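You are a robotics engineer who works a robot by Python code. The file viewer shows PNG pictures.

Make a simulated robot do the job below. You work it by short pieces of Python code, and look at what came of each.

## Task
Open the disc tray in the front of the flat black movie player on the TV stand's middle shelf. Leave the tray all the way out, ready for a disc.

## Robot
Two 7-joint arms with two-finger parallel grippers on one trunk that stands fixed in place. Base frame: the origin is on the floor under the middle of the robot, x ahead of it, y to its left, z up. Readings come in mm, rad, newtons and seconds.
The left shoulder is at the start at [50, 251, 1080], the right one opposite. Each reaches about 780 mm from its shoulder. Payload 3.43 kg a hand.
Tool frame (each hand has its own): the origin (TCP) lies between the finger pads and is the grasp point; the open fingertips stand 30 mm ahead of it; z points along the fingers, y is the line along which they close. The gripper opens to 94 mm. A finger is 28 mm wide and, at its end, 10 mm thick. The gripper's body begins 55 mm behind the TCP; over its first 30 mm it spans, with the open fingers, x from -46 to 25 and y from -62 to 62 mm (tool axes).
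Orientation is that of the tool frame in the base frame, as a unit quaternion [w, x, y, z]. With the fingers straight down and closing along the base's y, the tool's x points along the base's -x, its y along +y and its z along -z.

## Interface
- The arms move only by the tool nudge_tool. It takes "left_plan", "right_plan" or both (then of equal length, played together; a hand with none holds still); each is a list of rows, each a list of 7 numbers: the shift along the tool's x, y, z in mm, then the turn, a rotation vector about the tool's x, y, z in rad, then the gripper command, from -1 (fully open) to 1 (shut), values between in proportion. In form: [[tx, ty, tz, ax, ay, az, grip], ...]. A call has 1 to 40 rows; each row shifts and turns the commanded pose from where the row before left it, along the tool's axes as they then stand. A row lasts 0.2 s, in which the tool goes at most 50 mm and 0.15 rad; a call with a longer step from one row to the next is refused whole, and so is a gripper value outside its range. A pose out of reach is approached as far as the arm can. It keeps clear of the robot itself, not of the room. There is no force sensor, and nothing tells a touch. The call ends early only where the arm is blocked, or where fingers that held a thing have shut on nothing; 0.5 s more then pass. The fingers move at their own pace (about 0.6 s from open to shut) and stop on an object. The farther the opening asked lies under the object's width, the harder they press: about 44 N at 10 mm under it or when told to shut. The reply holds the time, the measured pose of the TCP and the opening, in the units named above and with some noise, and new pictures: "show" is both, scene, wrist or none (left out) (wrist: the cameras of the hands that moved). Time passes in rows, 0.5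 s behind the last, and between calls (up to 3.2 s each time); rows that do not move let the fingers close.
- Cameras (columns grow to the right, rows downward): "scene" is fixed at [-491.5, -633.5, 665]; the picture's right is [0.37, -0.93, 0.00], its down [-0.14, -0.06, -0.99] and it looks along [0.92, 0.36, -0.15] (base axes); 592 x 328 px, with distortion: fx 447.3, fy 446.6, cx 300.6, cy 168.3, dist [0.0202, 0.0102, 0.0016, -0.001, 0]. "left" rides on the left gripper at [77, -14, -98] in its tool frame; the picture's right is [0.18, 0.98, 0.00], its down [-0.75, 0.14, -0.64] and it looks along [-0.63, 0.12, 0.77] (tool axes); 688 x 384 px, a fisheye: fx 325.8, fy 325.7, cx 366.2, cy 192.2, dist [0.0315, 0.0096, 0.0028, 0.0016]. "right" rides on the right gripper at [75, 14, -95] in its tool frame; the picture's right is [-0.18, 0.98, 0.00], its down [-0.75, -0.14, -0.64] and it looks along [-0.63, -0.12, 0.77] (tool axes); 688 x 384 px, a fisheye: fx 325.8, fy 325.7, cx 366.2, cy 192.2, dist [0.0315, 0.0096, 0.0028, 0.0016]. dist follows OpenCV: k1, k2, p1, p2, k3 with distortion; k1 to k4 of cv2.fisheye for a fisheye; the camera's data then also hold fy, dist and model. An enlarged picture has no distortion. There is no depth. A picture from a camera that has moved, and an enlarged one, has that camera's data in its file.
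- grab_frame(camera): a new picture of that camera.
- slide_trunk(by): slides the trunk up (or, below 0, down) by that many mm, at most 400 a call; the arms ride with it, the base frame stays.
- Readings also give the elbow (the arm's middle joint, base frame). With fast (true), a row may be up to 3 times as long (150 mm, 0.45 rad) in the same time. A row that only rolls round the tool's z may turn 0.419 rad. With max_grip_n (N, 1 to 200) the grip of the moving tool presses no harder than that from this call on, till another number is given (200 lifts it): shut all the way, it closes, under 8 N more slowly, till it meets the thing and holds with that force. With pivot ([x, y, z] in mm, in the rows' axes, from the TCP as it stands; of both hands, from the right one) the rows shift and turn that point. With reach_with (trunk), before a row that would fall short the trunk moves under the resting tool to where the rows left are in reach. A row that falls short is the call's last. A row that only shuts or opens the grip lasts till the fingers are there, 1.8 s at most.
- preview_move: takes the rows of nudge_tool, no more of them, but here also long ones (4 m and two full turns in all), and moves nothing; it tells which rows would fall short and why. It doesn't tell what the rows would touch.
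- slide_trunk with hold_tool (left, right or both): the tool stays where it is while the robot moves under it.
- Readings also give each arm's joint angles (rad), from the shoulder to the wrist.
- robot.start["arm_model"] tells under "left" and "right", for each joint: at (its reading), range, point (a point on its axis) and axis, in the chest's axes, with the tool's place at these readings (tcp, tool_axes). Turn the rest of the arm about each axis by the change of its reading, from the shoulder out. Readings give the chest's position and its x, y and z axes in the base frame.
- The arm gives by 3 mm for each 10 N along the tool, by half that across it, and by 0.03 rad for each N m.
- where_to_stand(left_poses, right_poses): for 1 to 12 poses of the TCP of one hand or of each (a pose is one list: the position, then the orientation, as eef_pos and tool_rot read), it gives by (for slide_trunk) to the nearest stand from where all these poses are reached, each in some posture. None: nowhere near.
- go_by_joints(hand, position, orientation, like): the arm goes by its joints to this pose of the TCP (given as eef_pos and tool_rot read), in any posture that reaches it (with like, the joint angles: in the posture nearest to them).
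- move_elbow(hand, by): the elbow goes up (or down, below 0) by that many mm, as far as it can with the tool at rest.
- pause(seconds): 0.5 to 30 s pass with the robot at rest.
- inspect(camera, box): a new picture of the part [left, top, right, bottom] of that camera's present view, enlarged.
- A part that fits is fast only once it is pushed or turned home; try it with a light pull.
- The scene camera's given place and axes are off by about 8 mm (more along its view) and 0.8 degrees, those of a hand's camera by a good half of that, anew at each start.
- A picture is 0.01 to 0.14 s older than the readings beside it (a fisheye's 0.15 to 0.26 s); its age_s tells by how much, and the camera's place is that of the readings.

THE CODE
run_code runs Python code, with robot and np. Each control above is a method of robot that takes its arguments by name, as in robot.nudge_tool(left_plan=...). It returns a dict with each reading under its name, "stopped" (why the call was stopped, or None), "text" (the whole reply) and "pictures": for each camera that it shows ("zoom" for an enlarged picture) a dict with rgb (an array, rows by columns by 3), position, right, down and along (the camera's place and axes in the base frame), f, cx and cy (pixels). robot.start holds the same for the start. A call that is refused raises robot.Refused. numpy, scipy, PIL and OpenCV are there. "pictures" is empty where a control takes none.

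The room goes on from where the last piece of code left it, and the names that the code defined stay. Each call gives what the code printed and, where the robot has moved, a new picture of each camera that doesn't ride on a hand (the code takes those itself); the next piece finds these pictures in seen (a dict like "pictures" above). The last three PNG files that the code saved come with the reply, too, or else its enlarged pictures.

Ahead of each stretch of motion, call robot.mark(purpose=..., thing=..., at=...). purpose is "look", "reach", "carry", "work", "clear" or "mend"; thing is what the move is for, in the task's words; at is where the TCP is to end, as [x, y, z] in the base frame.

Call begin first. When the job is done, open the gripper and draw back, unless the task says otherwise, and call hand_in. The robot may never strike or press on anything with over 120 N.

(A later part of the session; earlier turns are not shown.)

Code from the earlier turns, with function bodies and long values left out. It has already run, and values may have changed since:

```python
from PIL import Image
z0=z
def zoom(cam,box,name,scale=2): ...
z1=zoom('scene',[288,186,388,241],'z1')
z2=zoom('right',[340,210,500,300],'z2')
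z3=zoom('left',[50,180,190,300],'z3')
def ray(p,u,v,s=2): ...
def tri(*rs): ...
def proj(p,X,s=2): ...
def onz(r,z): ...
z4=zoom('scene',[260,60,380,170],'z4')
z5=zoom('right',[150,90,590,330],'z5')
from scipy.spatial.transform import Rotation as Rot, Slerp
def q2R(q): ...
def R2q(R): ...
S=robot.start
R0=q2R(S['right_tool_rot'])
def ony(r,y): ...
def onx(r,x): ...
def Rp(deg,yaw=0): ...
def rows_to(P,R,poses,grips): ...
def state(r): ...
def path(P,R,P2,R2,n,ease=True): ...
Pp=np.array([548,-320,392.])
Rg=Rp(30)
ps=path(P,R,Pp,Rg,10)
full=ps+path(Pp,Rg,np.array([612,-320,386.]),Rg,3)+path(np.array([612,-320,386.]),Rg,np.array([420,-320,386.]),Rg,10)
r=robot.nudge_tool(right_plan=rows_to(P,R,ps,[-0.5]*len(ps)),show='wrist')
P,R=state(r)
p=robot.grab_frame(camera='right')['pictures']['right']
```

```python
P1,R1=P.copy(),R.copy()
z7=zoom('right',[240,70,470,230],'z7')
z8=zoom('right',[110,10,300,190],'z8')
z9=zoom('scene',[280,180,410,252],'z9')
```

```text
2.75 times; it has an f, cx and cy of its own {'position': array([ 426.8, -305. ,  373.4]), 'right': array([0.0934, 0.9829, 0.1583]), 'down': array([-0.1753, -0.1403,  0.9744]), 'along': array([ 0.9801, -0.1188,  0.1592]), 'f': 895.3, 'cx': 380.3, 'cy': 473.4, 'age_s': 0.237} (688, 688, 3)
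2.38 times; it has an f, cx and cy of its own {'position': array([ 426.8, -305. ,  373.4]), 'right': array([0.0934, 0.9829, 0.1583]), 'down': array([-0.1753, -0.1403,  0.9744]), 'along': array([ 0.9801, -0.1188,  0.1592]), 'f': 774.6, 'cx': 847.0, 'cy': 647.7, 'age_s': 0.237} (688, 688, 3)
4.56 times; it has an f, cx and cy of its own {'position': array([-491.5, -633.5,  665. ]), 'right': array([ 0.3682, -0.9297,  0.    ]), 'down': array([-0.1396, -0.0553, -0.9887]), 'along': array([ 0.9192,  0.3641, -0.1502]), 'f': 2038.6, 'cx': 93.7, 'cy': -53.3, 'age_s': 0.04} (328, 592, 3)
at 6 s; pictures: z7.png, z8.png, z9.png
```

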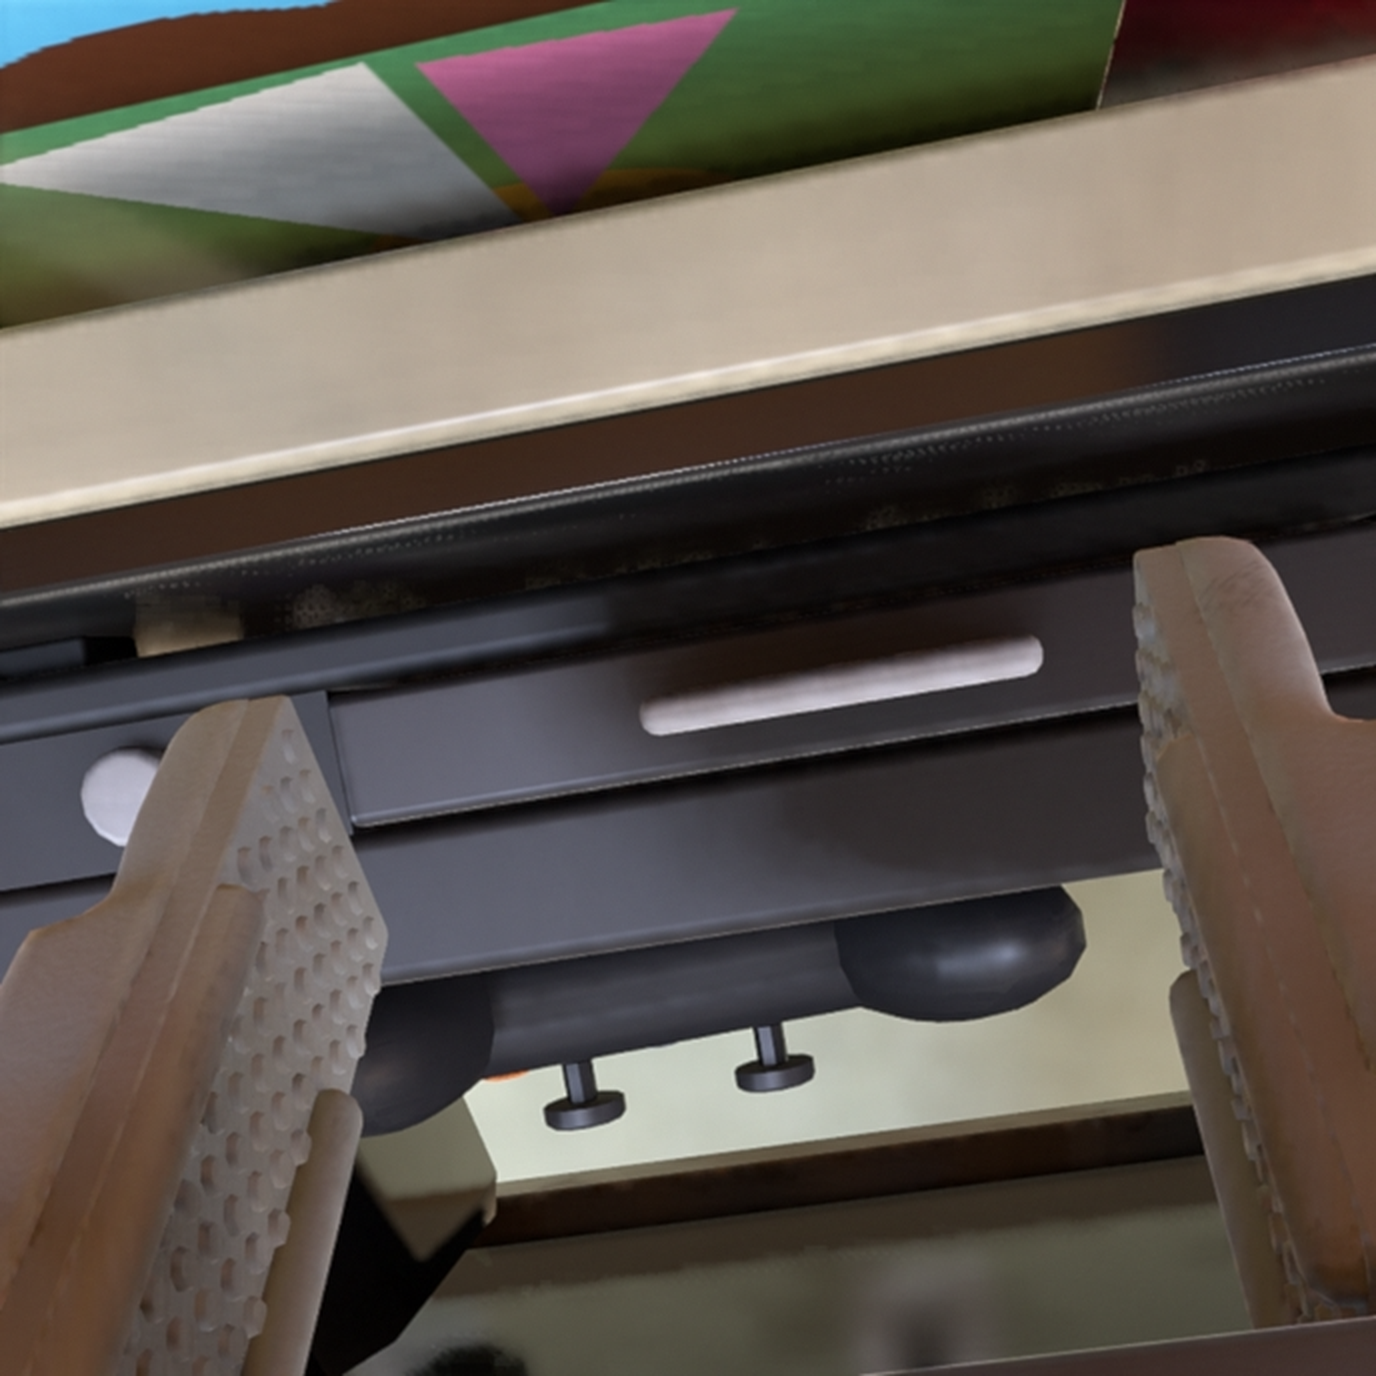

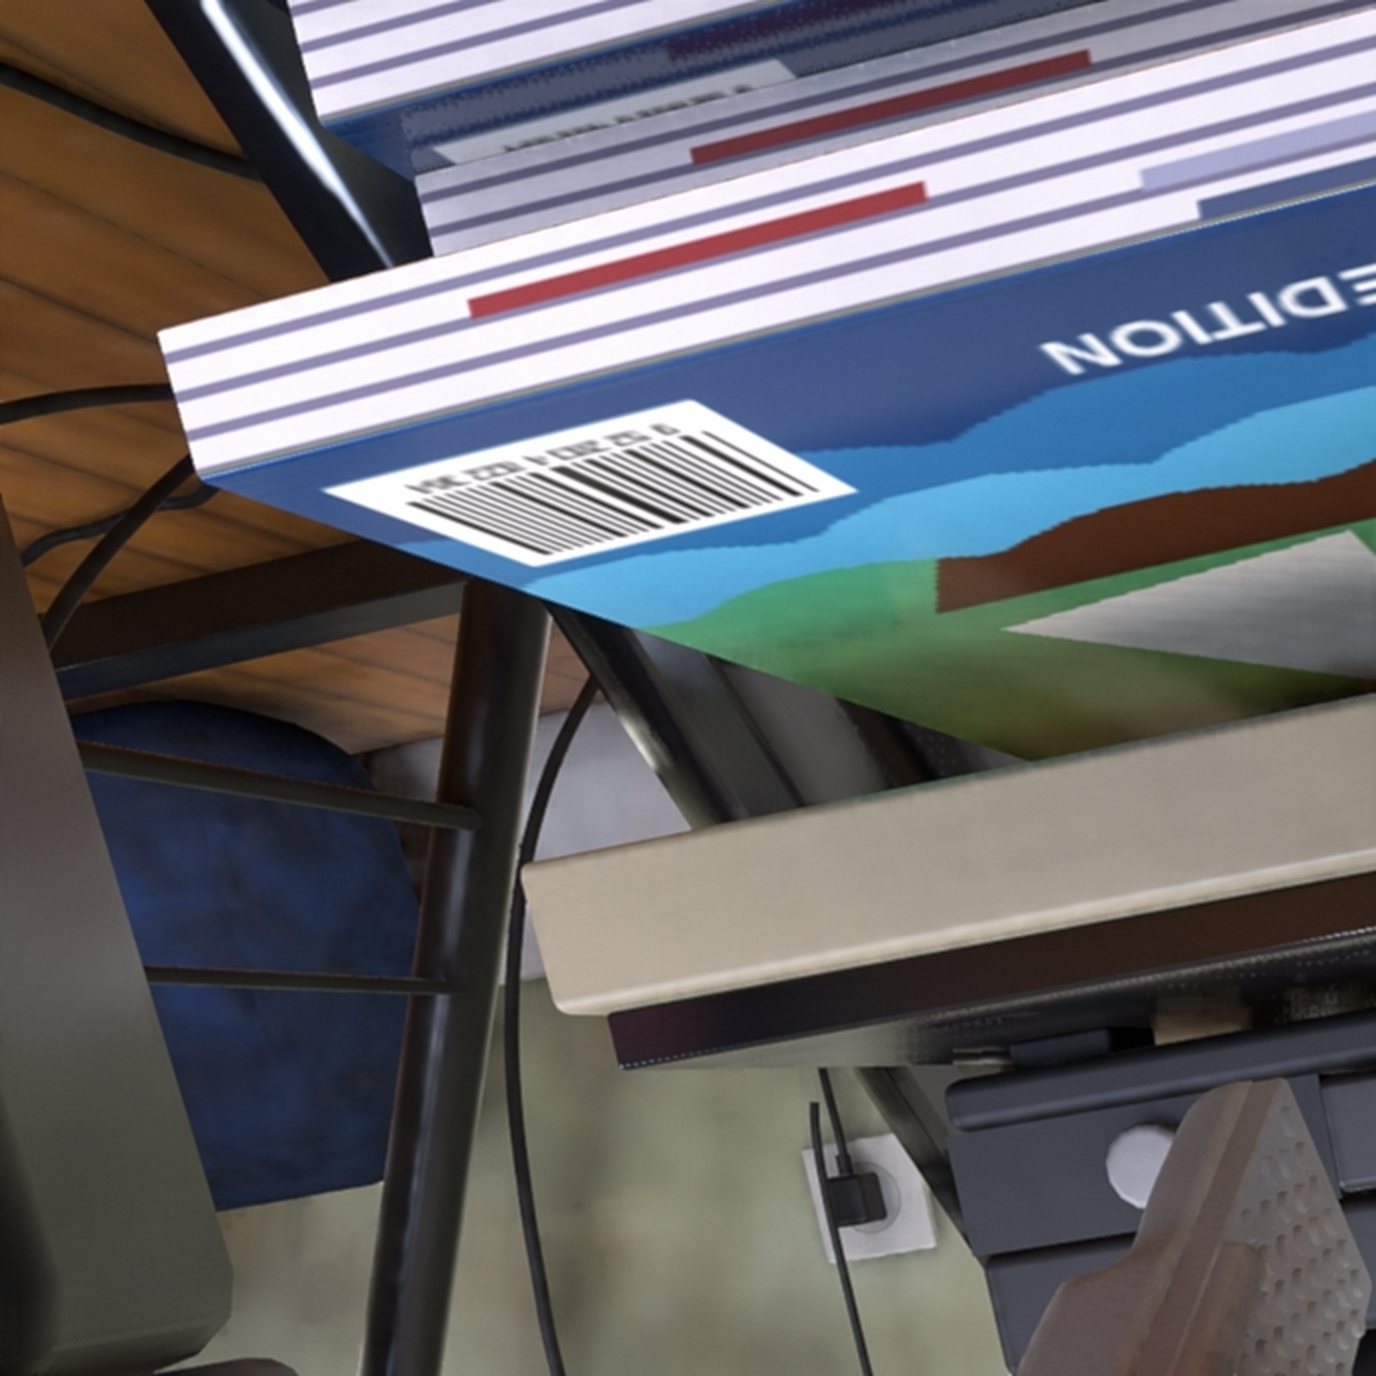

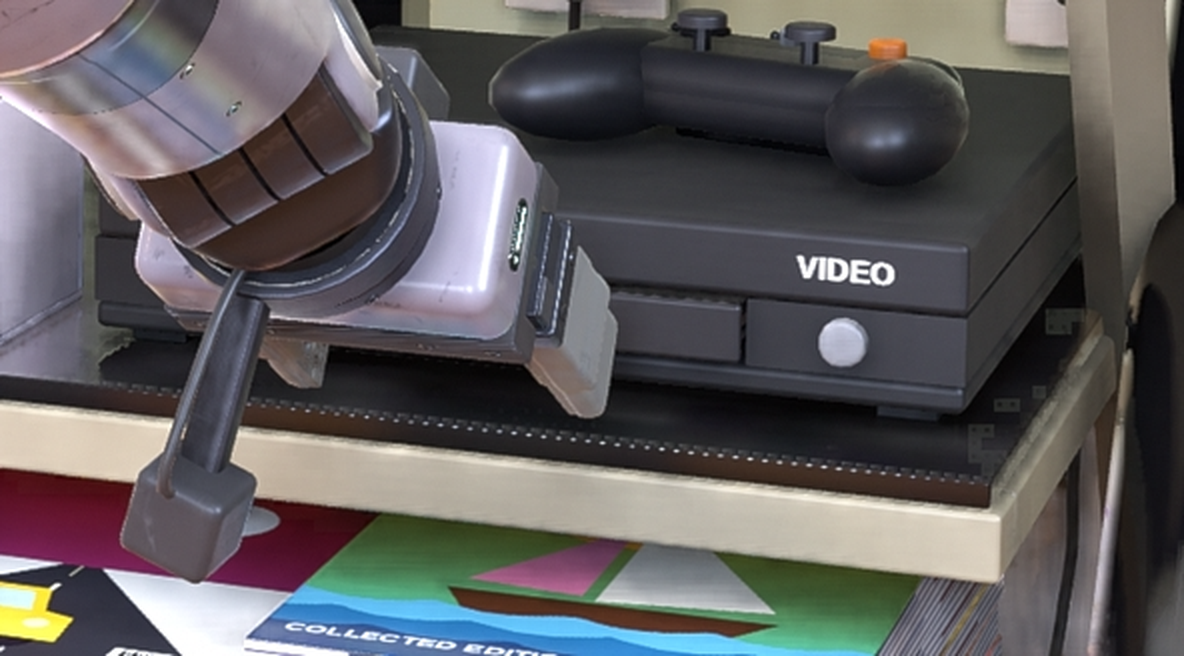

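```python
from scipy.optimize import least_squares
PL=np.array(S['left_eef_pos']);RL=q2R(S['left_tool_rot'])
views={'z1':(z1,'s',np.eye(3)),'z9':(z9,'s',np.eye(3)),'z4':(z4,'s',np.eye(3)),'z2':(z2,'r',R0),'z5':(z5,'r',R0),'z7':(z7,'r',R1),'z8':(z8,'r',R1),'z3':(z3,'l',RL)}
obs={'button':dict(z1=(997,378),z2=(347,750),z3=(703,578),z7=(128,797)),
'tabL':dict(z1=(444,343),z2=(968,625),z7=(1042,653)),
'tabR':dict(z1=(652,360),z2=(713,655),z7=(641,718)),
'shT':dict(z2=(47,517),z3=(507,360),z8=(556,1008),z9=(1000,517)),
'shB':dict(z2=(49,451),z3=(556,317),z8=(521,868),z9=(998,582)),
'glass':dict(z2=(66,554),z3=(504,391),z8=(621,1067),z9=(990,483)),
'mag':dict(z2=(137,147),z3=(641,119),z8=(201,478)),
'b1':dict(z2=(172,166),z3=(672,139),z8=(324,491)),'b2':dict(z2=(358,138),z3=(820,156),z8=(694,400)),
'b3':dict(z2=(376,222),z3=(853,223),z8=(858,491)),'b4':dict(z2=(194,250),z3=(710,208),z8=(534,567)),
'trLR':dict(z1=(866,402),z2=(493,699),z3=(838,566),z7=(331,700)),
'trUR':dict(z1=(866,325),z3=(800,612),z7=(355,823)),
'p1':dict(z2=(613,334),z7=(416,64),z9=(612,592)),'p2':dict(z2=(783,323),z7=(740,8),z9=(468,580)),'w':dict(z2=(590,326),z7=(363,62),z3=(1046,338))}
names=list(obs)
X0=[tri(*[ray(views[v][0],*uv) for v,uv in obs[n].items() if views[v][1]!='s'])[0] for n in names]
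for n,x in zip(names,X0): print(n,x)
camT=np.array([75,14,-95.])
Pz5=z5['position']-R0@camT; Pz7=z7['position']-R1@camT
print(Pz5,Pz7)
def vproj(v,X,par):
    p,c,Rt=views[v]; k={'s':0,'r':6,'l':12}[c]
    dR=Rot.from_rotvec(Rt@par[k+3:k+6]).as_matrix()
    q=dict(p); q['position']=p['position']+Rt@par[k:k+3]
    for a in('right','down','along'): q[a]=dR@p[a]
    return np.array(proj(q,X))
def res(x):
    par=x[:18]; w,zt,sx,sz,s1,s2,gy=x[18:25]; X=x[25:].reshape(-1,3); o=[]
    def add(v,Xw,uv,sig=0.7):
        p=views[v][0]; d=(Xw-p['position'])@p['along']; o.extend((vproj(v,Xw,par)-uv)*d/(2*p['f'])/sig)
    for n,Xw in zip(names,X):
        for v,uv in obs[n].items(): add(v,Xw,uv)
    for v,Pt,Rt,h,uvs in [('z5',Pz5,R0,47.1+gy,[(395,520),(448,630),(910,435)]),('z7',Pz7,R1,35.4+gy,[(288,697),(388,945),(1135,552)])]:
        for t,uv in zip([(w,-h,zt),(-w,-h,zt),(w,h,zt)],uvs): add(v,Pt+Rt@np.array(t),uv,0.5)
    add('z4',Pz5+R0@np.array([w,47.1+gy,zt]),(432,588),1);add('z4',Pz5+R0@np.array([-w,47.1+gy,zt]),(463,582),1)
    for y,a,b in zip((-s2,-s1,s1,s2),[(177,961),(356,944),(838,894),(1058,871)],[(692,296),(635,295),(501,293),(447,293)]):
        Xw=Pz5+R0@np.array([sx,y,sz]); add('z5',Xw,a,0.3); add('z4',Xw,b,1)
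    o.extend(par/np.array([6]*3+[0.012]*3+[3]*3+[0.006]*3+[3]*3+[0.006]*3)); o.append((zt-30)/1); o.append(gy/1)
    return np.array(o)
sol=least_squares(res,np.r_[np.zeros(18),10,30,15,-55,22,40,0,np.ravel(X0)],x_scale='jac')
x=sol.x; np.set_printoptions(suppress=True,precision=3)
print(sol.cost,len(sol.fun)); print(x[:18].reshape(3,6)); print(x[18:25])
cov=np.linalg.inv(sol.jac.T@sol.jac); sd=np.sqrt(np.diag(cov))
for n,a,b in zip(names,x[25:].reshape(-1,3),sd[25:].reshape(-1,3)): print(n,a.round(1),b.round(1))
par=x[:18]
```

```text
button [ 642.8 -412.8  377.7]
tabL [ 620.8 -295.7  377.7]
tabR [ 622.8 -341.   377.3]
shT [ 600.  -464.9  346.4]
shB [ 599.1 -464.7  329.5]
glass [ 603.2 -461.2  354.3]
mag [ 542.4 -435.4  307.3]
b1 [ 547.1 -429.2  308.3]
b2 [ 544.4 -391.8  309.7]
b3 [ 566.1 -391.4  310. ]
b4 [ 569.  -428.7  308.9]
trLR [ 641.4 -383.2  369.8]
trUR [ 643.1 -381.2  387.1]
p1 [ 601.4 -349.2  312.7]
p2 [ 600.2 -317.   315.3]
w [ 601.8 -353.1  309.7]
[ 303.58984981 -378.9         591.55018985] [ 546.63471542 -319.09002955  390.34438098]
71.46160837653495 158
[[ -2.52  -12.639  -2.966  -0.001  -0.015  -0.01 ]
 [ 14.389   4.789  -9.216  -0.001  -0.012  -0.003]
 [ -3.208   1.113   2.531  -0.012  -0.006  -0.   ]]
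[ 14.17   27.875  26.138 -66.436  21.486  39.168   1.042]
button [ 650.  -411.5  373.7] [1.4 0.7 0.7]
tabL [ 633.3 -286.9  373.3] [1.8 0.6 0.8]
tabR [ 632.7 -336.4  373.9] [1.7 0.6 0.8]
shT [ 605.7 -466.1  339.9] [1.3 0.8 0.8]
shB [ 605.3 -466.3  321.9] [1.4 0.8 0.8]
glass [ 609.1 -462.3  348.2] [1.3 0.8 0.8]
mag [ 546.7 -436.1  298.1] [1.5 1.1 1.1]
b1 [ 552.1 -430.   298.8] [1.6 1.  1.1]
b2 [ 551.2 -391.8  298.8] [1.6 0.9 1.1]
b3 [ 574.6 -391.5  299.1] [1.7 0.9 1.1]
b4 [ 575.9 -429.9  299. ] [1.6 1.  1.1]
trLR [ 650.  -381.2  365.1] [1.5 0.6 0.7]
trUR [ 650.2 -380.8  382.2] [1.6 0.7 0.7]
p1 [ 620.2 -348.3  298.4] [2.  0.6 1. ]
p2 [ 617.6 -309.9  300.2] [2.1 0.6 1.1]
w [ 612.7 -350.6  299.3] [1.8 0.7 1. ]
at 6 s; pictures: none, as the robot has not moved
```

```python
labs=[(n,v) for n in names for v in obs[n]]+[('f%d'%i,v) for v in('z5','z7') for i in range(3)]+[('fs0','z4'),('fs1','z4')]+[('sc%d'%i,v) for i in range(4) for v in('z5','z4')]
rr=sol.fun[:2*len(labs)].reshape(-1,2)
for l,e in zip(labs,rr):
    if np.abs(e).max()>1.2: print(l,e)
al={0:z1['along'],6:np.array([-.63,-.12,.77]),12:np.array([-.63,.12,.77])}
def res2(x,drop=(),sa=2.5):
    o=res(x); n=2*len(labs)
    for i,l in enumerate(labs):
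        if any(l[0].startswith(d) or l[1]==d for d in drop): o[2*i:2*i+2]*=0.01
    for k,a in al.items():
        v=o[n+k:n+k+3]; o[n+k:n+k+3]=v-a*(v@a)*(1-1/sa)
    X=dict(zip(names,x[25:].reshape(-1,3)))
    zz=np.array([X[k][2] for k in('mag','b1','b2','b3','b4','p1','w')])
    return np.r_[o,(zz-zz.mean())/0.4,(X['tabL'][2]-X['tabR'][2])/0.4]
for drop in [(),('p2',),('p2','z4'),('p2','sc'),('p2','z4','z1','z9'),('p2','f','sc')]:
    s=least_squares(res2,x,x_scale='jac',kwargs=dict(drop=drop)); X=dict(zip(names,s.x[25:].reshape(-1,3).round(1)))
    print(drop,round(s.cost,1),s.x[6:12],s.x[18:25].round(1)); print('   ',X['tabL'],X['tabR'],X['trLR'],X['glass'])
    if drop==('p2',): best=s
```

```text
('p1', 'z2') [-3.039  3.775]
('p1', 'z7') [-1.537  0.313]
('p1', 'z9') [-5.279  2.237]
('f1', 'z7') [ 0.04  -1.277]
() 55.1 [ 14.985   5.217 -11.687  -0.001  -0.006  -0.002] [ 14.4  27.8  25.9 -67.9  21.9  39.8   1.7]
    [ 631.1 -286.7  373.1] [ 631.2 -336.3  373.2] [ 648.1 -381.4  364.5] [ 607.5 -462.9  347.5]
('p2',) 53.3 [ 14.993   5.174 -11.762  -0.001  -0.006  -0.002] [ 14.4  27.9  25.9 -67.9  21.9  39.8   1.7]
    [ 630.8 -286.5  373.1] [ 630.9 -336.1  373.2] [ 647.8 -381.2  364.5] [ 607.3 -462.7  347.4]
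('p2', 'z4') 46.6 [ 15.383   5.149 -11.432  -0.002  -0.007  -0.001] [ 14.4  28.7  26.5 -67.8  21.8  39.7   1.8]
    [ 630.9 -286.2  373.1] [ 631.  -335.9  373.2] [ 648.3 -381.1  364.2] [ 607.8 -462.9  346.9]
('p2', 'sc') 52.8 [ 14.972   5.003 -11.957  -0.002  -0.005  -0.002] [ 14.3  27.9  25.8 -68.   21.9  39.9   1.7]
    [ 630.7 -286.5  373.1] [ 630.7 -336.1  373.2] [ 647.6 -381.1  364.5] [ 607.1 -462.6  347.3]
('p2', 'z4', 'z1', 'z9') 16.0 [ 15.494   5.172 -12.582  -0.002  -0.003  -0.002] [ 14.5  28.7  26.4 -68.5  21.9  39.9   2. ]
    [ 630.6 -286.3  372.3] [ 630.6 -336.1  372.4] [ 646.8 -380.8  364.1] [ 606.4 -462.5  346.9]
('p2', 'f', 'sc') 38.8 [ 10.477   3.38  -13.685  -0.002  -0.003  -0.002] [ 12.2  30.   27.7 -73.5  20.   36.4   0. ]
    [ 629.5 -288.3  377.5] [ 629.8 -337.5  377.6] [ 647.  -382.4  368.8] [ 606.8 -463.4  351.9]
at 6 s; pictures: none, as the robot has not moved
```

```python
par=best.x[:18]
Pg=np.array([612,-311.3,384.])
robot.mark(purpose='reach',thing='disc tray',at=Pg.tolist())
ps=[(np.array([565,-314.5,387.]),Rg),(np.array([590,-311.5,384.5]),Rg),(np.array([606,-311.3,384.]),Rg),(Pg,Rg)]
r=robot.nudge_tool(right_plan=rows_to(Pz7,R1,ps,[-0.5]*4)); print(r['text'])
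P,R=state(r)
z10=zoom('right',[240,70,470,230],'z10')
z11=zoom('scene',[288,186,388,241],'z11')
views['z10']=(z10,'r',R)
XB=dict(zip(names,best.x[25:].reshape(-1,3)))
for n in('tabL','tabR','trLR'): print(n,vproj('z10',XB[n],par))
```

```text
time: 7.2
left_eef_pos: [279.7, -1.1, 453.7]
left_tool_rot: [0.0, 0.0, 1.0, 0.0]
left_width: 94.2
left_joint angles: [0.223, 0.01, -0.979, 1.71, 0.197, -1.824, 1.016]
left_elbow: [127.9, 237.4, 591.0]
right_eef_pos: [612.2, -311.0, 381.4]
right_tool_rot: [0.501, 0.0, 0.866, 0.0]
right_width: 70.8
right_joint angles: [0.483, 0.218, -0.339, 0.634, -0.173, -0.031, 0.572]
right_elbow: [201.7, -310.7, 629.7]
right joints allow a turn about the tool's z of: [5.585, -5.934]
trunk travel left (down, up): [-95.0, 337.0]
chest position: [0.8, -1.4, 879.2]
chest axes: [[1.0, 0.0, 0.0], [0.0, 1.0, 0.0], [0.0, 0.0, 1.0]]
2.75 times; it has an f, cx and cy of its own {'position': array([ 491.1, -296.7,  366. ]), 'right': array([0.093, 0.983, 0.161]), 'down': array([-0.182, -0.143,  0.973]), 'along': array([ 0.979, -0.12 ,  0.166]), 'f': 895.3, 'cx': 380.3, 'cy': 473.4, 'age_s': 0.225} (688, 688, 3)
5.92 times; it has an f, cx and cy of its own {'position': array([-491.5, -633.5,  665. ]), 'right': array([ 0.368, -0.93 ,  0.   ]), 'down': array([-0.14 , -0.055, -0.989]), 'along': array([ 0.919,  0.364, -0.15 ]), 'f': 2647.7, 'cx': 74.5, 'cy': -103.5, 'age_s': 0.028} (328, 592, 3)
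tabL [1007.022  759.399]
tabR [458.776 844.923]
trLR [ 58.36  805.172]
at 7 s; pictures: scene, z10.png, z11.png
```

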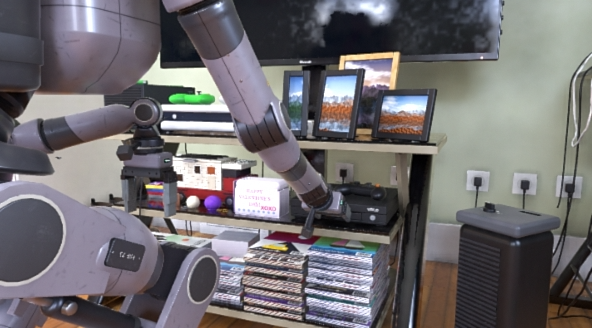

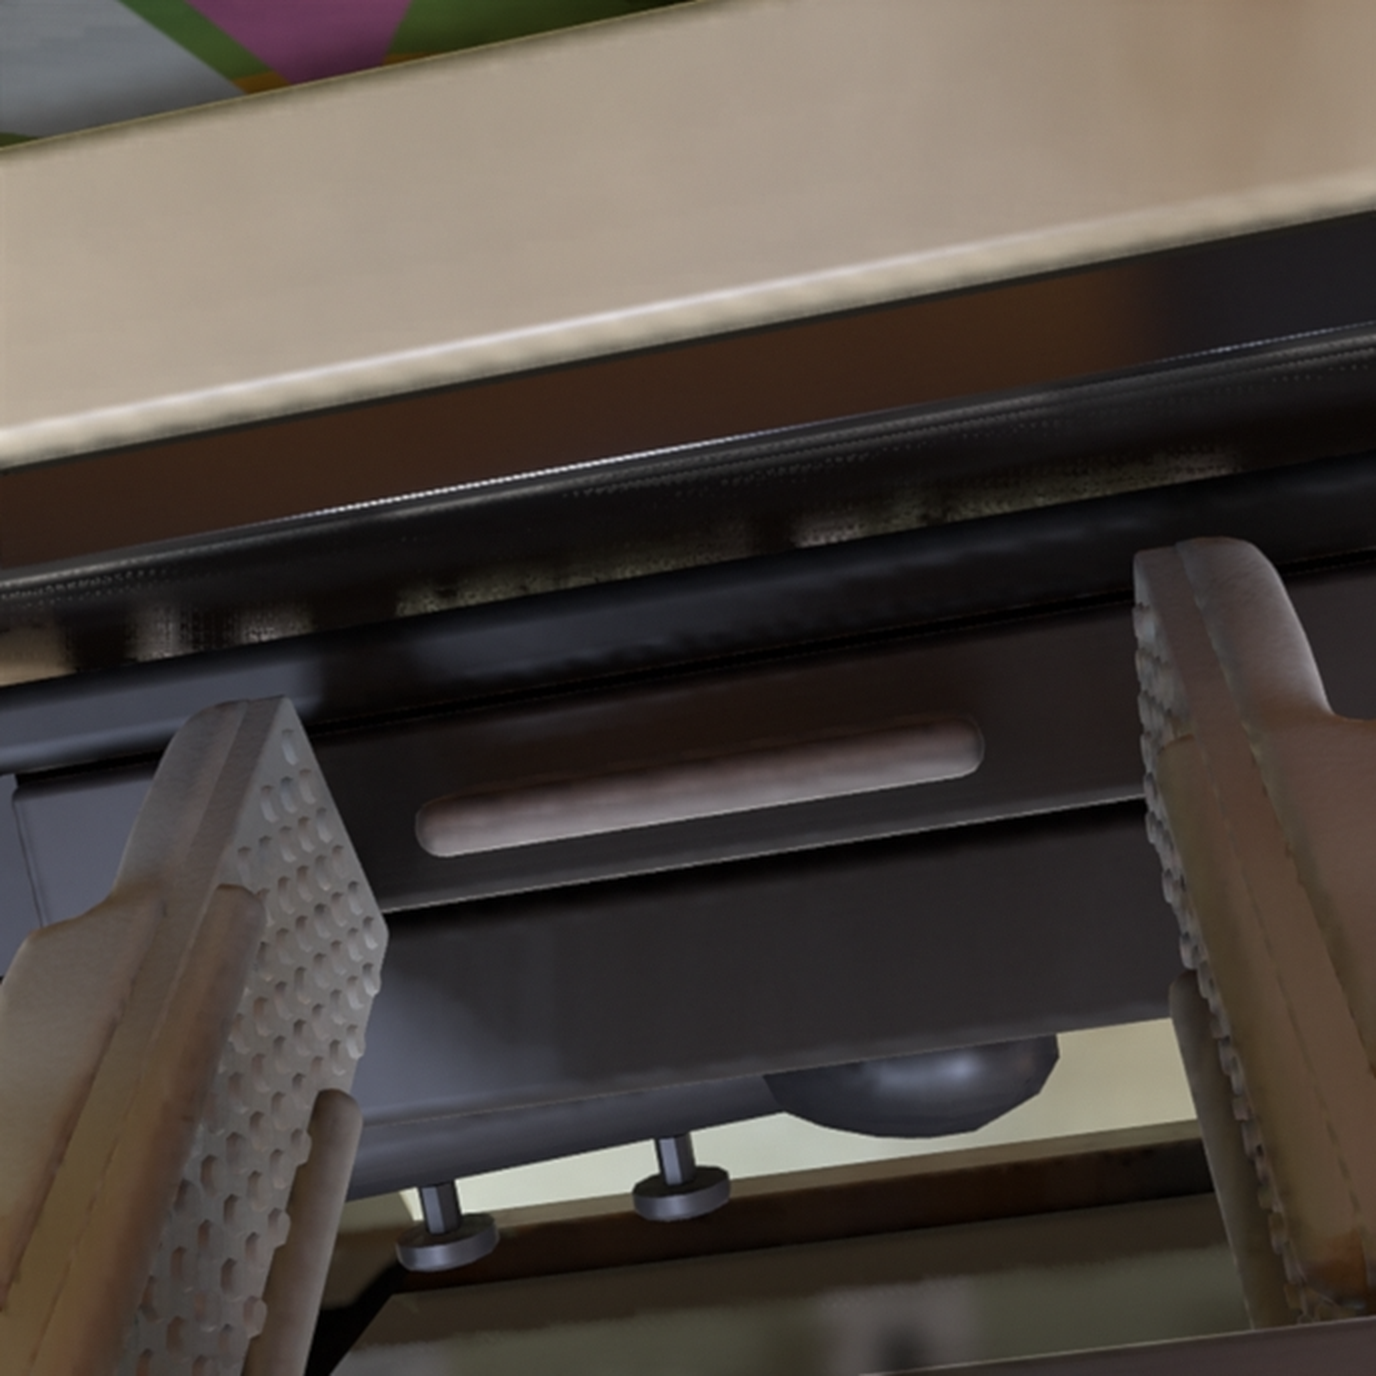

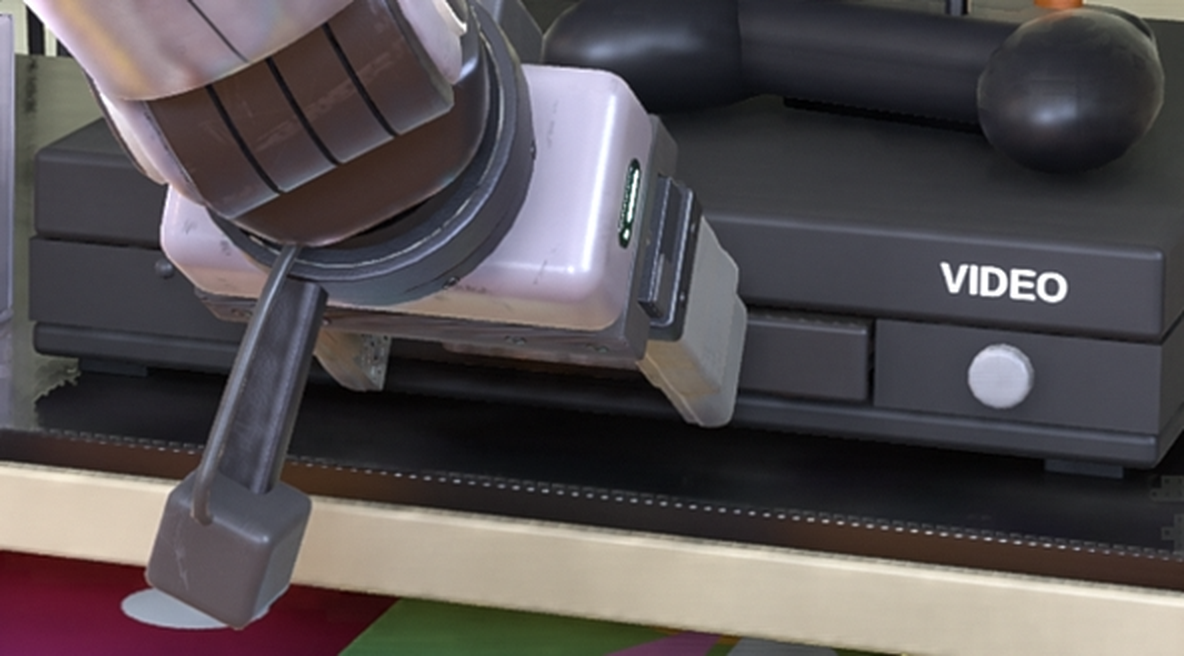

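```python
pp=[robot.grab_frame(camera='right') for i in range(4)]
print([a['pictures']['right']['position'] for a in pp]); print(pp[0]['text'])
def cam(p,c,Rt,par):
    k={'s':0,'r':6,'l':12}[c]; dR=Rot.from_rotvec(Rt@par[k+3:k+6]).as_matrix()
    q=dict(p); q['position']=p['position']+Rt@par[k:k+3]
    for a in('right','down','along'): q[a]=dR@p[a]
    return q
obs['tabL']['z10']=(984,742);obs['tabR']['z10']=(416,830);obs['trLR']['z10']=(14,793); obs['p1'].pop('z9'); obs['p2'].pop('z9')
labs=[(n,v) for n in names for v in obs[n]]+[('f%d'%i,v) for v in('z5','z7') for i in range(3)]+[('fs0','z4'),('fs1','z4')]+[('sc%d'%i,v) for i in range(4) for v in('z5','z4')]
s=least_squares(res2,best.x,x_scale='jac'); X=dict(zip(names,s.x[25:].reshape(-1,3).round(1)))
print(round(s.cost,1),s.x[:18],s.x[18:25].round(1)); print(X)
par=s.x[:18]
c10=cam(z10,'r',R,par);c2=cam(z2,'r',R0,par);c1=cam(z1,'s',np.eye(3),par);c0=cam(z0,'s',np.eye(3),par);c3=cam(z3,'l',RL,par)
Pz10=z10['position']-R@camT; print('tcp',Pz10)
print('fingers',onx(ray(c10,288,697),630),onx(ray(c10,1135,552),630),'tab',onx(ray(c10,416,830),630),onx(ray(c10,984,742),630))
zz=X['trLR'][2]
print('tray edge',onz(ray(c2,493,699),zz),onz(ray(c2,1160,618),zz),' scene',onz(ray(c1,866,402),zz),onz(ray(c1,284,345),zz))
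zz=X['shT'][2]
print('shelf edge',onz(ray(c2,47,517),zz),onz(ray(c2,1078,385),zz),' scene',onz(ray(c1,1184,600),zz),onz(ray(c1,0,466),zz))
t=tri(ray(c1,1161,252),ray(c3,490,661));print(t); zz=t[0][2]
print('top',onz(ray(c1,1161,252),zz),onz(ray(c1,39,154),zz),onz(ray(c0,191,63,1),zz),onz(ray(c3,490,661),zz),onz(ray(c3,850,692),zz),onz(ray(c3,600,803),zz))
```

```text
[array([ 491.1, -296.7,  366. ]), array([ 491.1, -296.7,  366. ]), array([ 491.1, -296.7,  366. ]), array([ 491.1, -296.7,  366. ])]
taken
43.5 [ -9.05  -16.847   2.899  -0.004  -0.011  -0.008  14.872   5.607 -13.182
   0.001  -0.002  -0.002  -2.874   2.086   4.523  -0.007  -0.003   0.003] [ 14.4  27.4  25.2 -68.7  22.1  40.2   1.9]
{'button': array([ 647.2, -412.4,  372.8]), 'tabL': array([ 630.3, -287.5,  372.3]), 'tabR': array([ 629.7, -337.5,  372.5]), 'shT': array([ 603. , -467.5,  339.1]), 'shB': array([ 602.6, -467.8,  321. ]), 'glass': array([ 606.5, -463.7,  347.4]), 'mag': array([ 542.7, -436.5,  298.3]), 'b1': array([ 548.6, -430.8,  298.4]), 'b2': array([ 547.7, -392.4,  298.4]), 'b3': array([ 571.2, -392.2,  298.5]), 'b4': array([ 572.5, -430.8,  298.4]), 'trLR': array([ 646.6, -382.6,  363.9]), 'trUR': array([ 647.5, -381.7,  381.3]), 'p1': array([ 612.3, -346.4,  298.5]), 'p2': array([ 614.4, -310.5,  299.4]), 'w': array([ 609. , -351.2,  298.5])}
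tcp [ 610.842 -310.7    383.662]
fingers [ 630.    -349.053  357.959] [ 630.    -273.427  357.544] tab [ 630.    -339.767  371.514] [ 630.    -288.202  371.493]
tray edge [ 647.5 -382.   363.9] [ 645.7 -247.8  363.9]  scene [ 646.5 -382.7  363.9] [ 644.7 -243.5  363.9]
shelf edge [ 603.3 -467.6  339.1] [ 602.1 -259.   339.1]  scene [ 603.1 -463.1  339.1] [ 603.7 -188.4  339.1]
(array([ 653.3, -446.7,  402.9]), [0.1, 0.1])
top [ 653.8 -446.6  402.9] [ 651.4 -178.2  402.9] [ 935.  -175.3  402.9] [ 653.2 -446.6  402.9] [ 651.  -356.2  402.9] [ 721.2 -449.5  402.9]
at 7 s; pictures: none, as the robot has not moved
```

```python
def drow(d,g): return [float(v) for v in Rg.T@np.array(d,float)]+[0,0,0,g]
robot.mark(purpose='reach',thing='disc tray',at=[612,-313.5,383])
r=robot.nudge_tool(right_plan=[drow([0,-2.5,0],1),drow([0,0,0],1)],max_grip_n=15); print(r['text'])
z12=zoom('right',[240,70,470,230],'z12',1)
```

```text
time: 8.5
left_eef_pos: [279.7, -1.1, 453.6]
left_tool_rot: [0.0, 0.0, 1.0, 0.0]
left_width: 94.2
left_joint angles: [0.223, 0.01, -0.979, 1.71, 0.197, -1.824, 1.016]
left_elbow: [127.9, 237.4, 591.0]
right_eef_pos: [613.9, -314.5, 384.3]
right_tool_rot: [0.502, 0.0, 0.865, 0.0]
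right_width: 62.2
right_joint angles: [0.49, 0.223, -0.349, 0.625, -0.166, -0.026, 0.578]
right_elbow: [203.6, -309.8, 631.5]
right joints allow a turn about the tool's z of: [5.585, -5.934]
trunk travel left (down, up): [-95.0, 337.0]
chest position: [0.8, -1.4, 879.2]
chest axes: [[1.0, 0.0, 0.0], [0.0, 1.0, 0.0], [0.0, 0.0, 1.0]]
2.75 times; it has an f, cx and cy of its own {'position': array([ 492.7, -300.1,  366.2]), 'right': array([0.092, 0.983, 0.16 ]), 'down': array([-0.183, -0.141,  0.973]), 'along': array([ 0.979, -0.118,  0.167]), 'f': 895.3, 'cx': 380.3, 'cy': 473.4, 'age_s': 0.232} (688, 688, 3)
at 9 s; pictures: scene, z12.png
```

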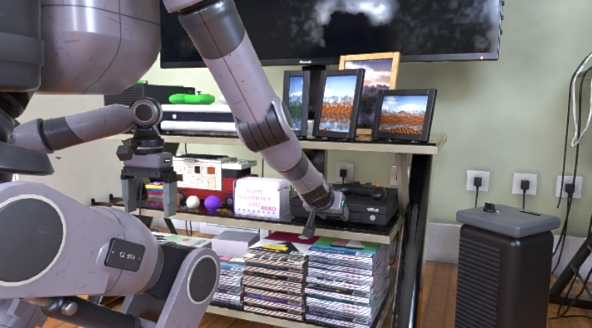

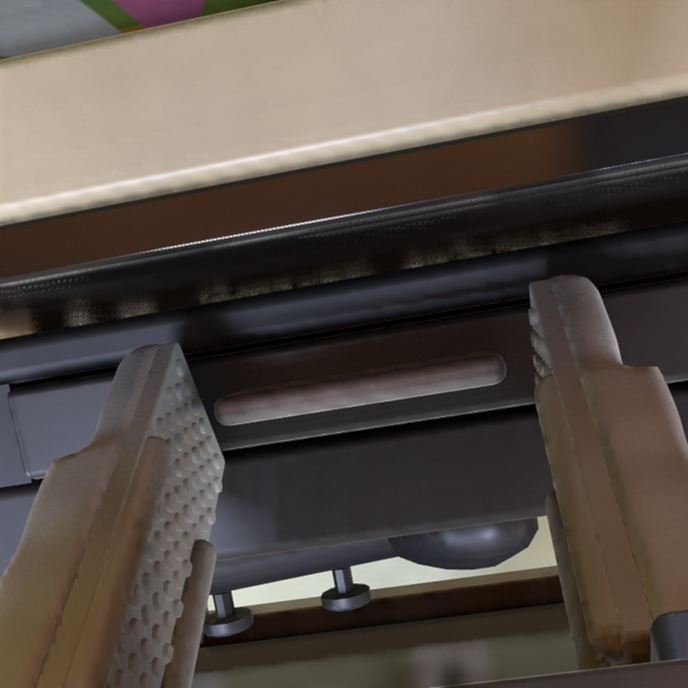

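```python
r=robot.nudge_tool(right_plan=[drow([0,0,0],1)]); print(r['time'],r['right_eef_pos'],r['right_width'],r['stopped'])
z12=zoom('right',[240,70,470,230],'z12',1)
z13=zoom('scene',[288,186,388,241],'z13')
```

```text
9.8 [613.6, -315.2, 383.3] 49.8 None
2.75 times; it has an f, cx and cy of its own {'position': array([ 492.3, -301.5,  366.1]), 'right': array([0.092, 0.983, 0.16 ]), 'down': array([-0.183, -0.142,  0.973]), 'along': array([ 0.979, -0.118,  0.167]), 'f': 895.3, 'cx': 380.3, 'cy': 473.4, 'age_s': 0.206} (688, 688, 3)
5.92 times; it has an f, cx and cy of its own {'position': array([-491.5, -633.5,  665. ]), 'right': array([ 0.368, -0.93 ,  0.   ]), 'down': array([-0.14 , -0.055, -0.989]), 'along': array([ 0.919,  0.364, -0.15 ]), 'f': 2647.7, 'cx': 74.5, 'cy': -103.5, 'age_s': 0.042} (328, 592, 3)
at 10 s; pictures: scene, z12.png, z13.png
```

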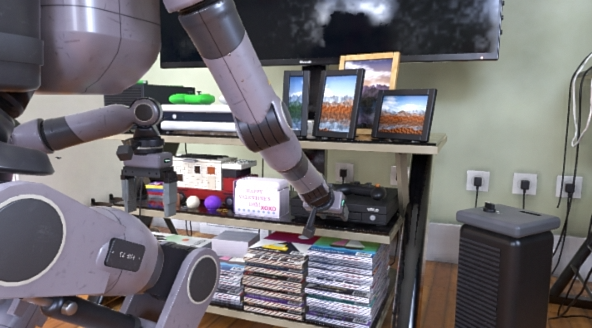

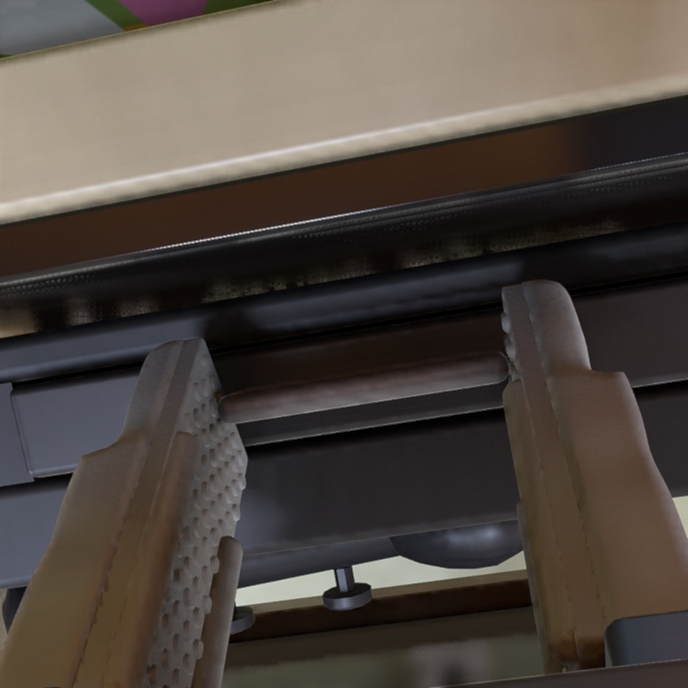

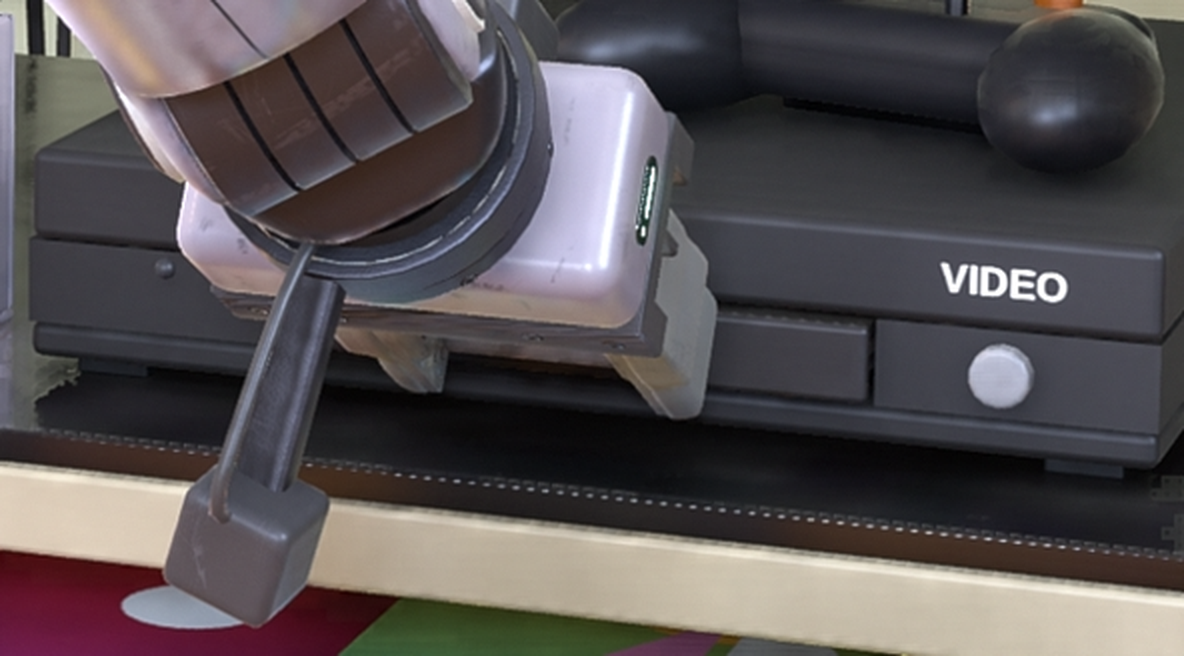

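```python
Rg=Rp(29.8)
u=np.array([-1,-0.011,0.])
Pgr=np.array([613.5,-314.8,383.6])
robot.mark(purpose='work',thing='disc tray',at=(Pgr+90*u).round().tolist())
r=robot.nudge_tool(right_plan=[drow(u*d,1) for d in (3,6,10,13,14,14,13,11,6)]); print(r['time'],r['right_eef_pos'],r['right_tool_rot'],r['right_width'],r['stopped'])
z14=zoom('right',[240,70,470,230],'z14',1)
z15=zoom('scene',[288,186,388,241],'z15')
p=robot.grab_frame(camera='left')['pictures']['left'];Image.fromarray(p['rgb']).save('left1.png')
```

```text
12.0 [523.7, -316.0, 384.4] [0.502, 0.001, 0.865, -0.002] 49.8 None
2.75 times; it has an f, cx and cy of its own {'position': array([ 404.9, -300.6,  366.2]), 'right': array([0.097, 0.983, 0.157]), 'down': array([-0.182, -0.137,  0.974]), 'along': array([ 0.979, -0.123,  0.166]), 'f': 895.3, 'cx': 380.3, 'cy': 473.4, 'age_s': 0.227} (688, 688, 3)
5.92 times; it has an f, cx and cy of its own {'position': array([-491.5, -633.5,  665. ]), 'right': array([ 0.368, -0.93 ,  0.   ]), 'down': array([-0.14 , -0.055, -0.989]), 'along': array([ 0.919,  0.364, -0.15 ]), 'f': 2647.7, 'cx': 74.5, 'cy': -103.5, 'age_s': 0.03} (328, 592, 3)
at 12 s; pictures: scene, z14.png, z15.png, left1.png
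```

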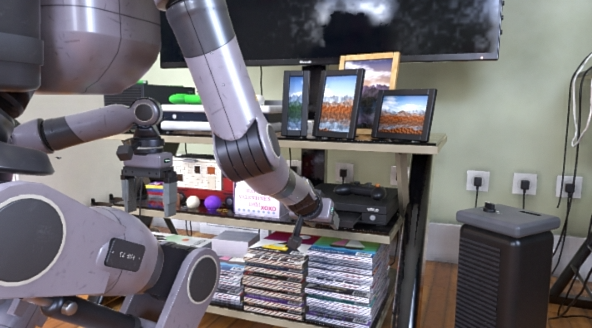

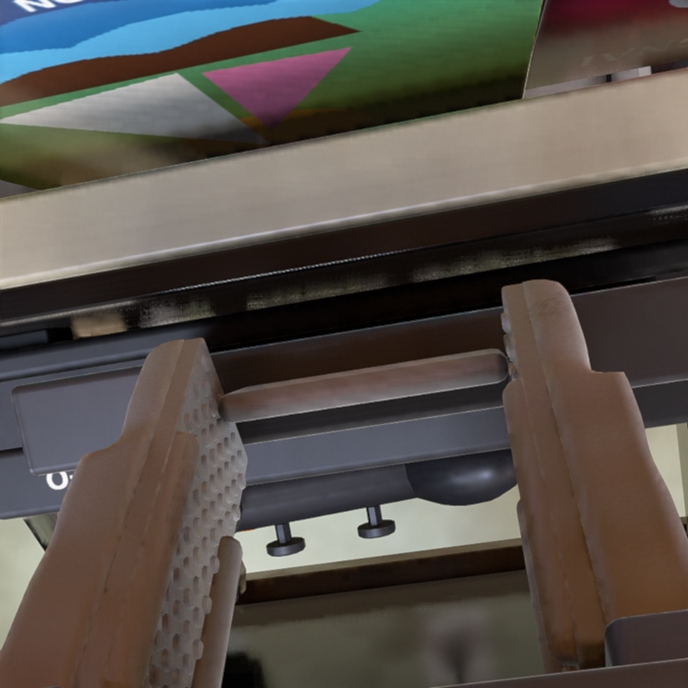

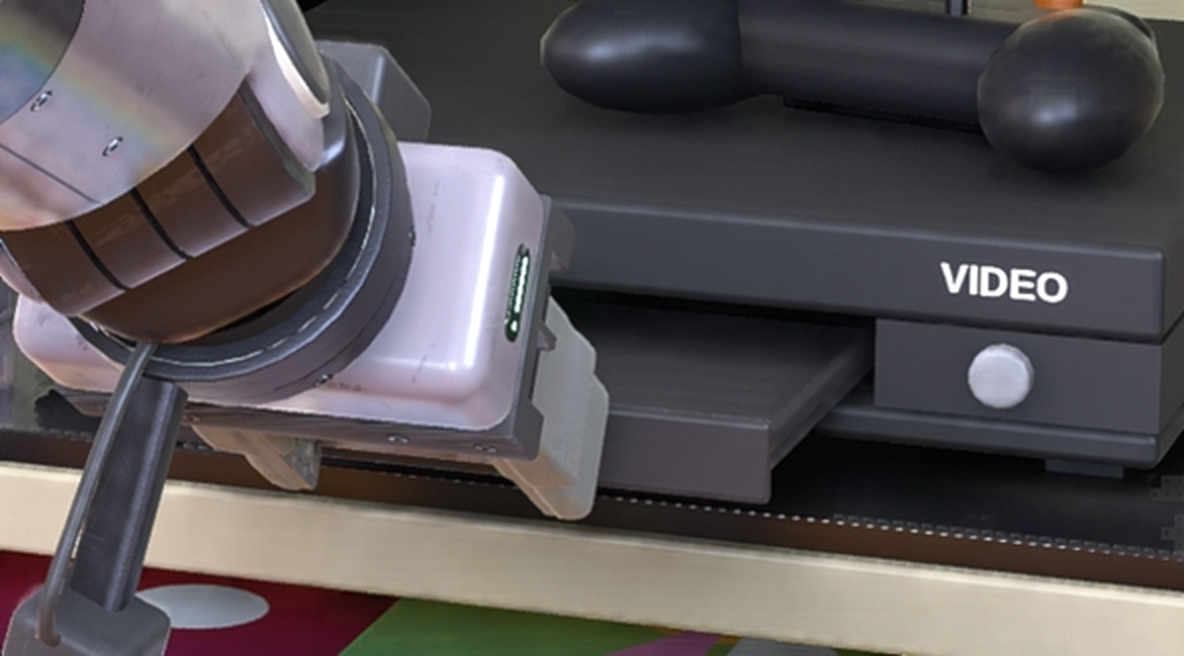

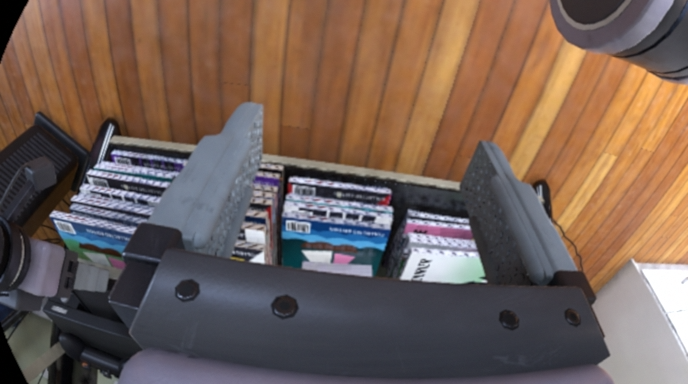

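```python
import cv2
def gray(z): return cv2.resize(cv2.cvtColor(z['rgb'],cv2.COLOR_RGB2GRAY),None,fx=2,fy=2,interpolation=cv2.INTER_CUBIC).astype(np.float32)
def match(za,zb,box,m=70):
    l,t,rr,b=box; A=gray(za)[t:b,l:rr]; G=gray(zb); l0,t0=max(l-m,0),max(t-m,0)
    M=cv2.matchTemplate(G[t0:b+m,l0:rr+m],A,cv2.TM_CCOEFF_NORMED); _,sc,_,(i,j)=cv2.minMaxLoc(M)
    return np.array([i+l0-l,j+t0-t]),round(sc,2)
def check():
    z=robot.inspect(camera='scene',box=[288,186,388,241])['pictures']['zoom']
    dp,s1=match(z1,z,(930,240,1170,420),12)
    dt,s2=match(z15,z,(735,405,785,450))
    Xn=onz(ray(c1,768+dt[0],427+dt[1]),381.3); Xo=onz(ray(c1,768,427),381.3)
    return z,dp,90+Xo[0]-Xn[0],(s1,s2)
tot=90
robot.mark(purpose='work',thing='disc tray',at=(Pgr+135*u).round().tolist())
for steps in [(6,8,6),(5,5),(4,4),(4,4),(4,4),(4,4)]:
    r=robot.nudge_tool(right_plan=[drow(u*d,1) for d in steps],max_grip_n=6); tot+=sum(steps)
    z,dp,out,sc=check()
    print(tot,r['right_eef_pos'],r['right_width'],r['stopped'],'player',dp,'tray',round(out,1),sc)
    if r['stopped'] or np.abs(dp).max()>=2 or tot-out>3 or r['right_width']<47: break
z16=zoom('right',[240,70,470,230],'z16',1)
z17=zoom('scene',[288,186,388,241],'z17')
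z18=zoom('left',[10,230,170,384],'z18',1)
```

```text
110 [502.9, -316.5, 382.5] 49.9 None player [0 0] tray 110.6 (1.0, 0.96)
120 [494.2, -316.2, 384.0] 49.9 None player [0 0] tray 120.5 (1.0, 0.95)
128 [485.5, -314.4, 382.6] 49.9 None player [0 0] tray 128.8 (1.0, 0.93)
136 [478.0, -314.8, 383.6] 49.9 None player [0 0] tray 136.9 (1.0, 0.92)
144 [470.9, -316.0, 386.0] 49.8 None player [5 1] tray 137.0 (0.99, 0.95)
2.75 times; it has an f, cx and cy of its own {'position': array([ 351.3, -302.9,  367.3]), 'right': array([0.086, 0.982, 0.166]), 'down': array([-0.186, -0.147,  0.971]), 'along': array([ 0.979, -0.115,  0.17 ]), 'f': 895.3, 'cx': 380.3, 'cy': 473.4, 'age_s': 0.226} (688, 688, 3)
5.92 times; it has an f, cx and cy of its own {'position': array([-491.5, -633.5,  665. ]), 'right': array([ 0.368, -0.93 ,  0.   ]), 'down': array([-0.14 , -0.055, -0.989]), 'along': array([ 0.919,  0.364, -0.15 ]), 'f': 2647.7, 'cx': 74.5, 'cy': -103.5, 'age_s': 0.029} (328, 592, 3)
1.05 times; it has an f, cx and cy of its own {'position': array([203. , -14.5, 551.6]), 'right': array([-0.182,  0.983,  0.001]), 'down': array([0.755, 0.139, 0.641]), 'along': array([ 0.63 ,  0.118, -0.767]), 'f': 341.7, 'cx': 732.6, 'cy': -44.9, 'age_s': 0.167} (688, 688, 3)
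at 16 s; pictures: scene, z16.png, z17.png, z18.png
```

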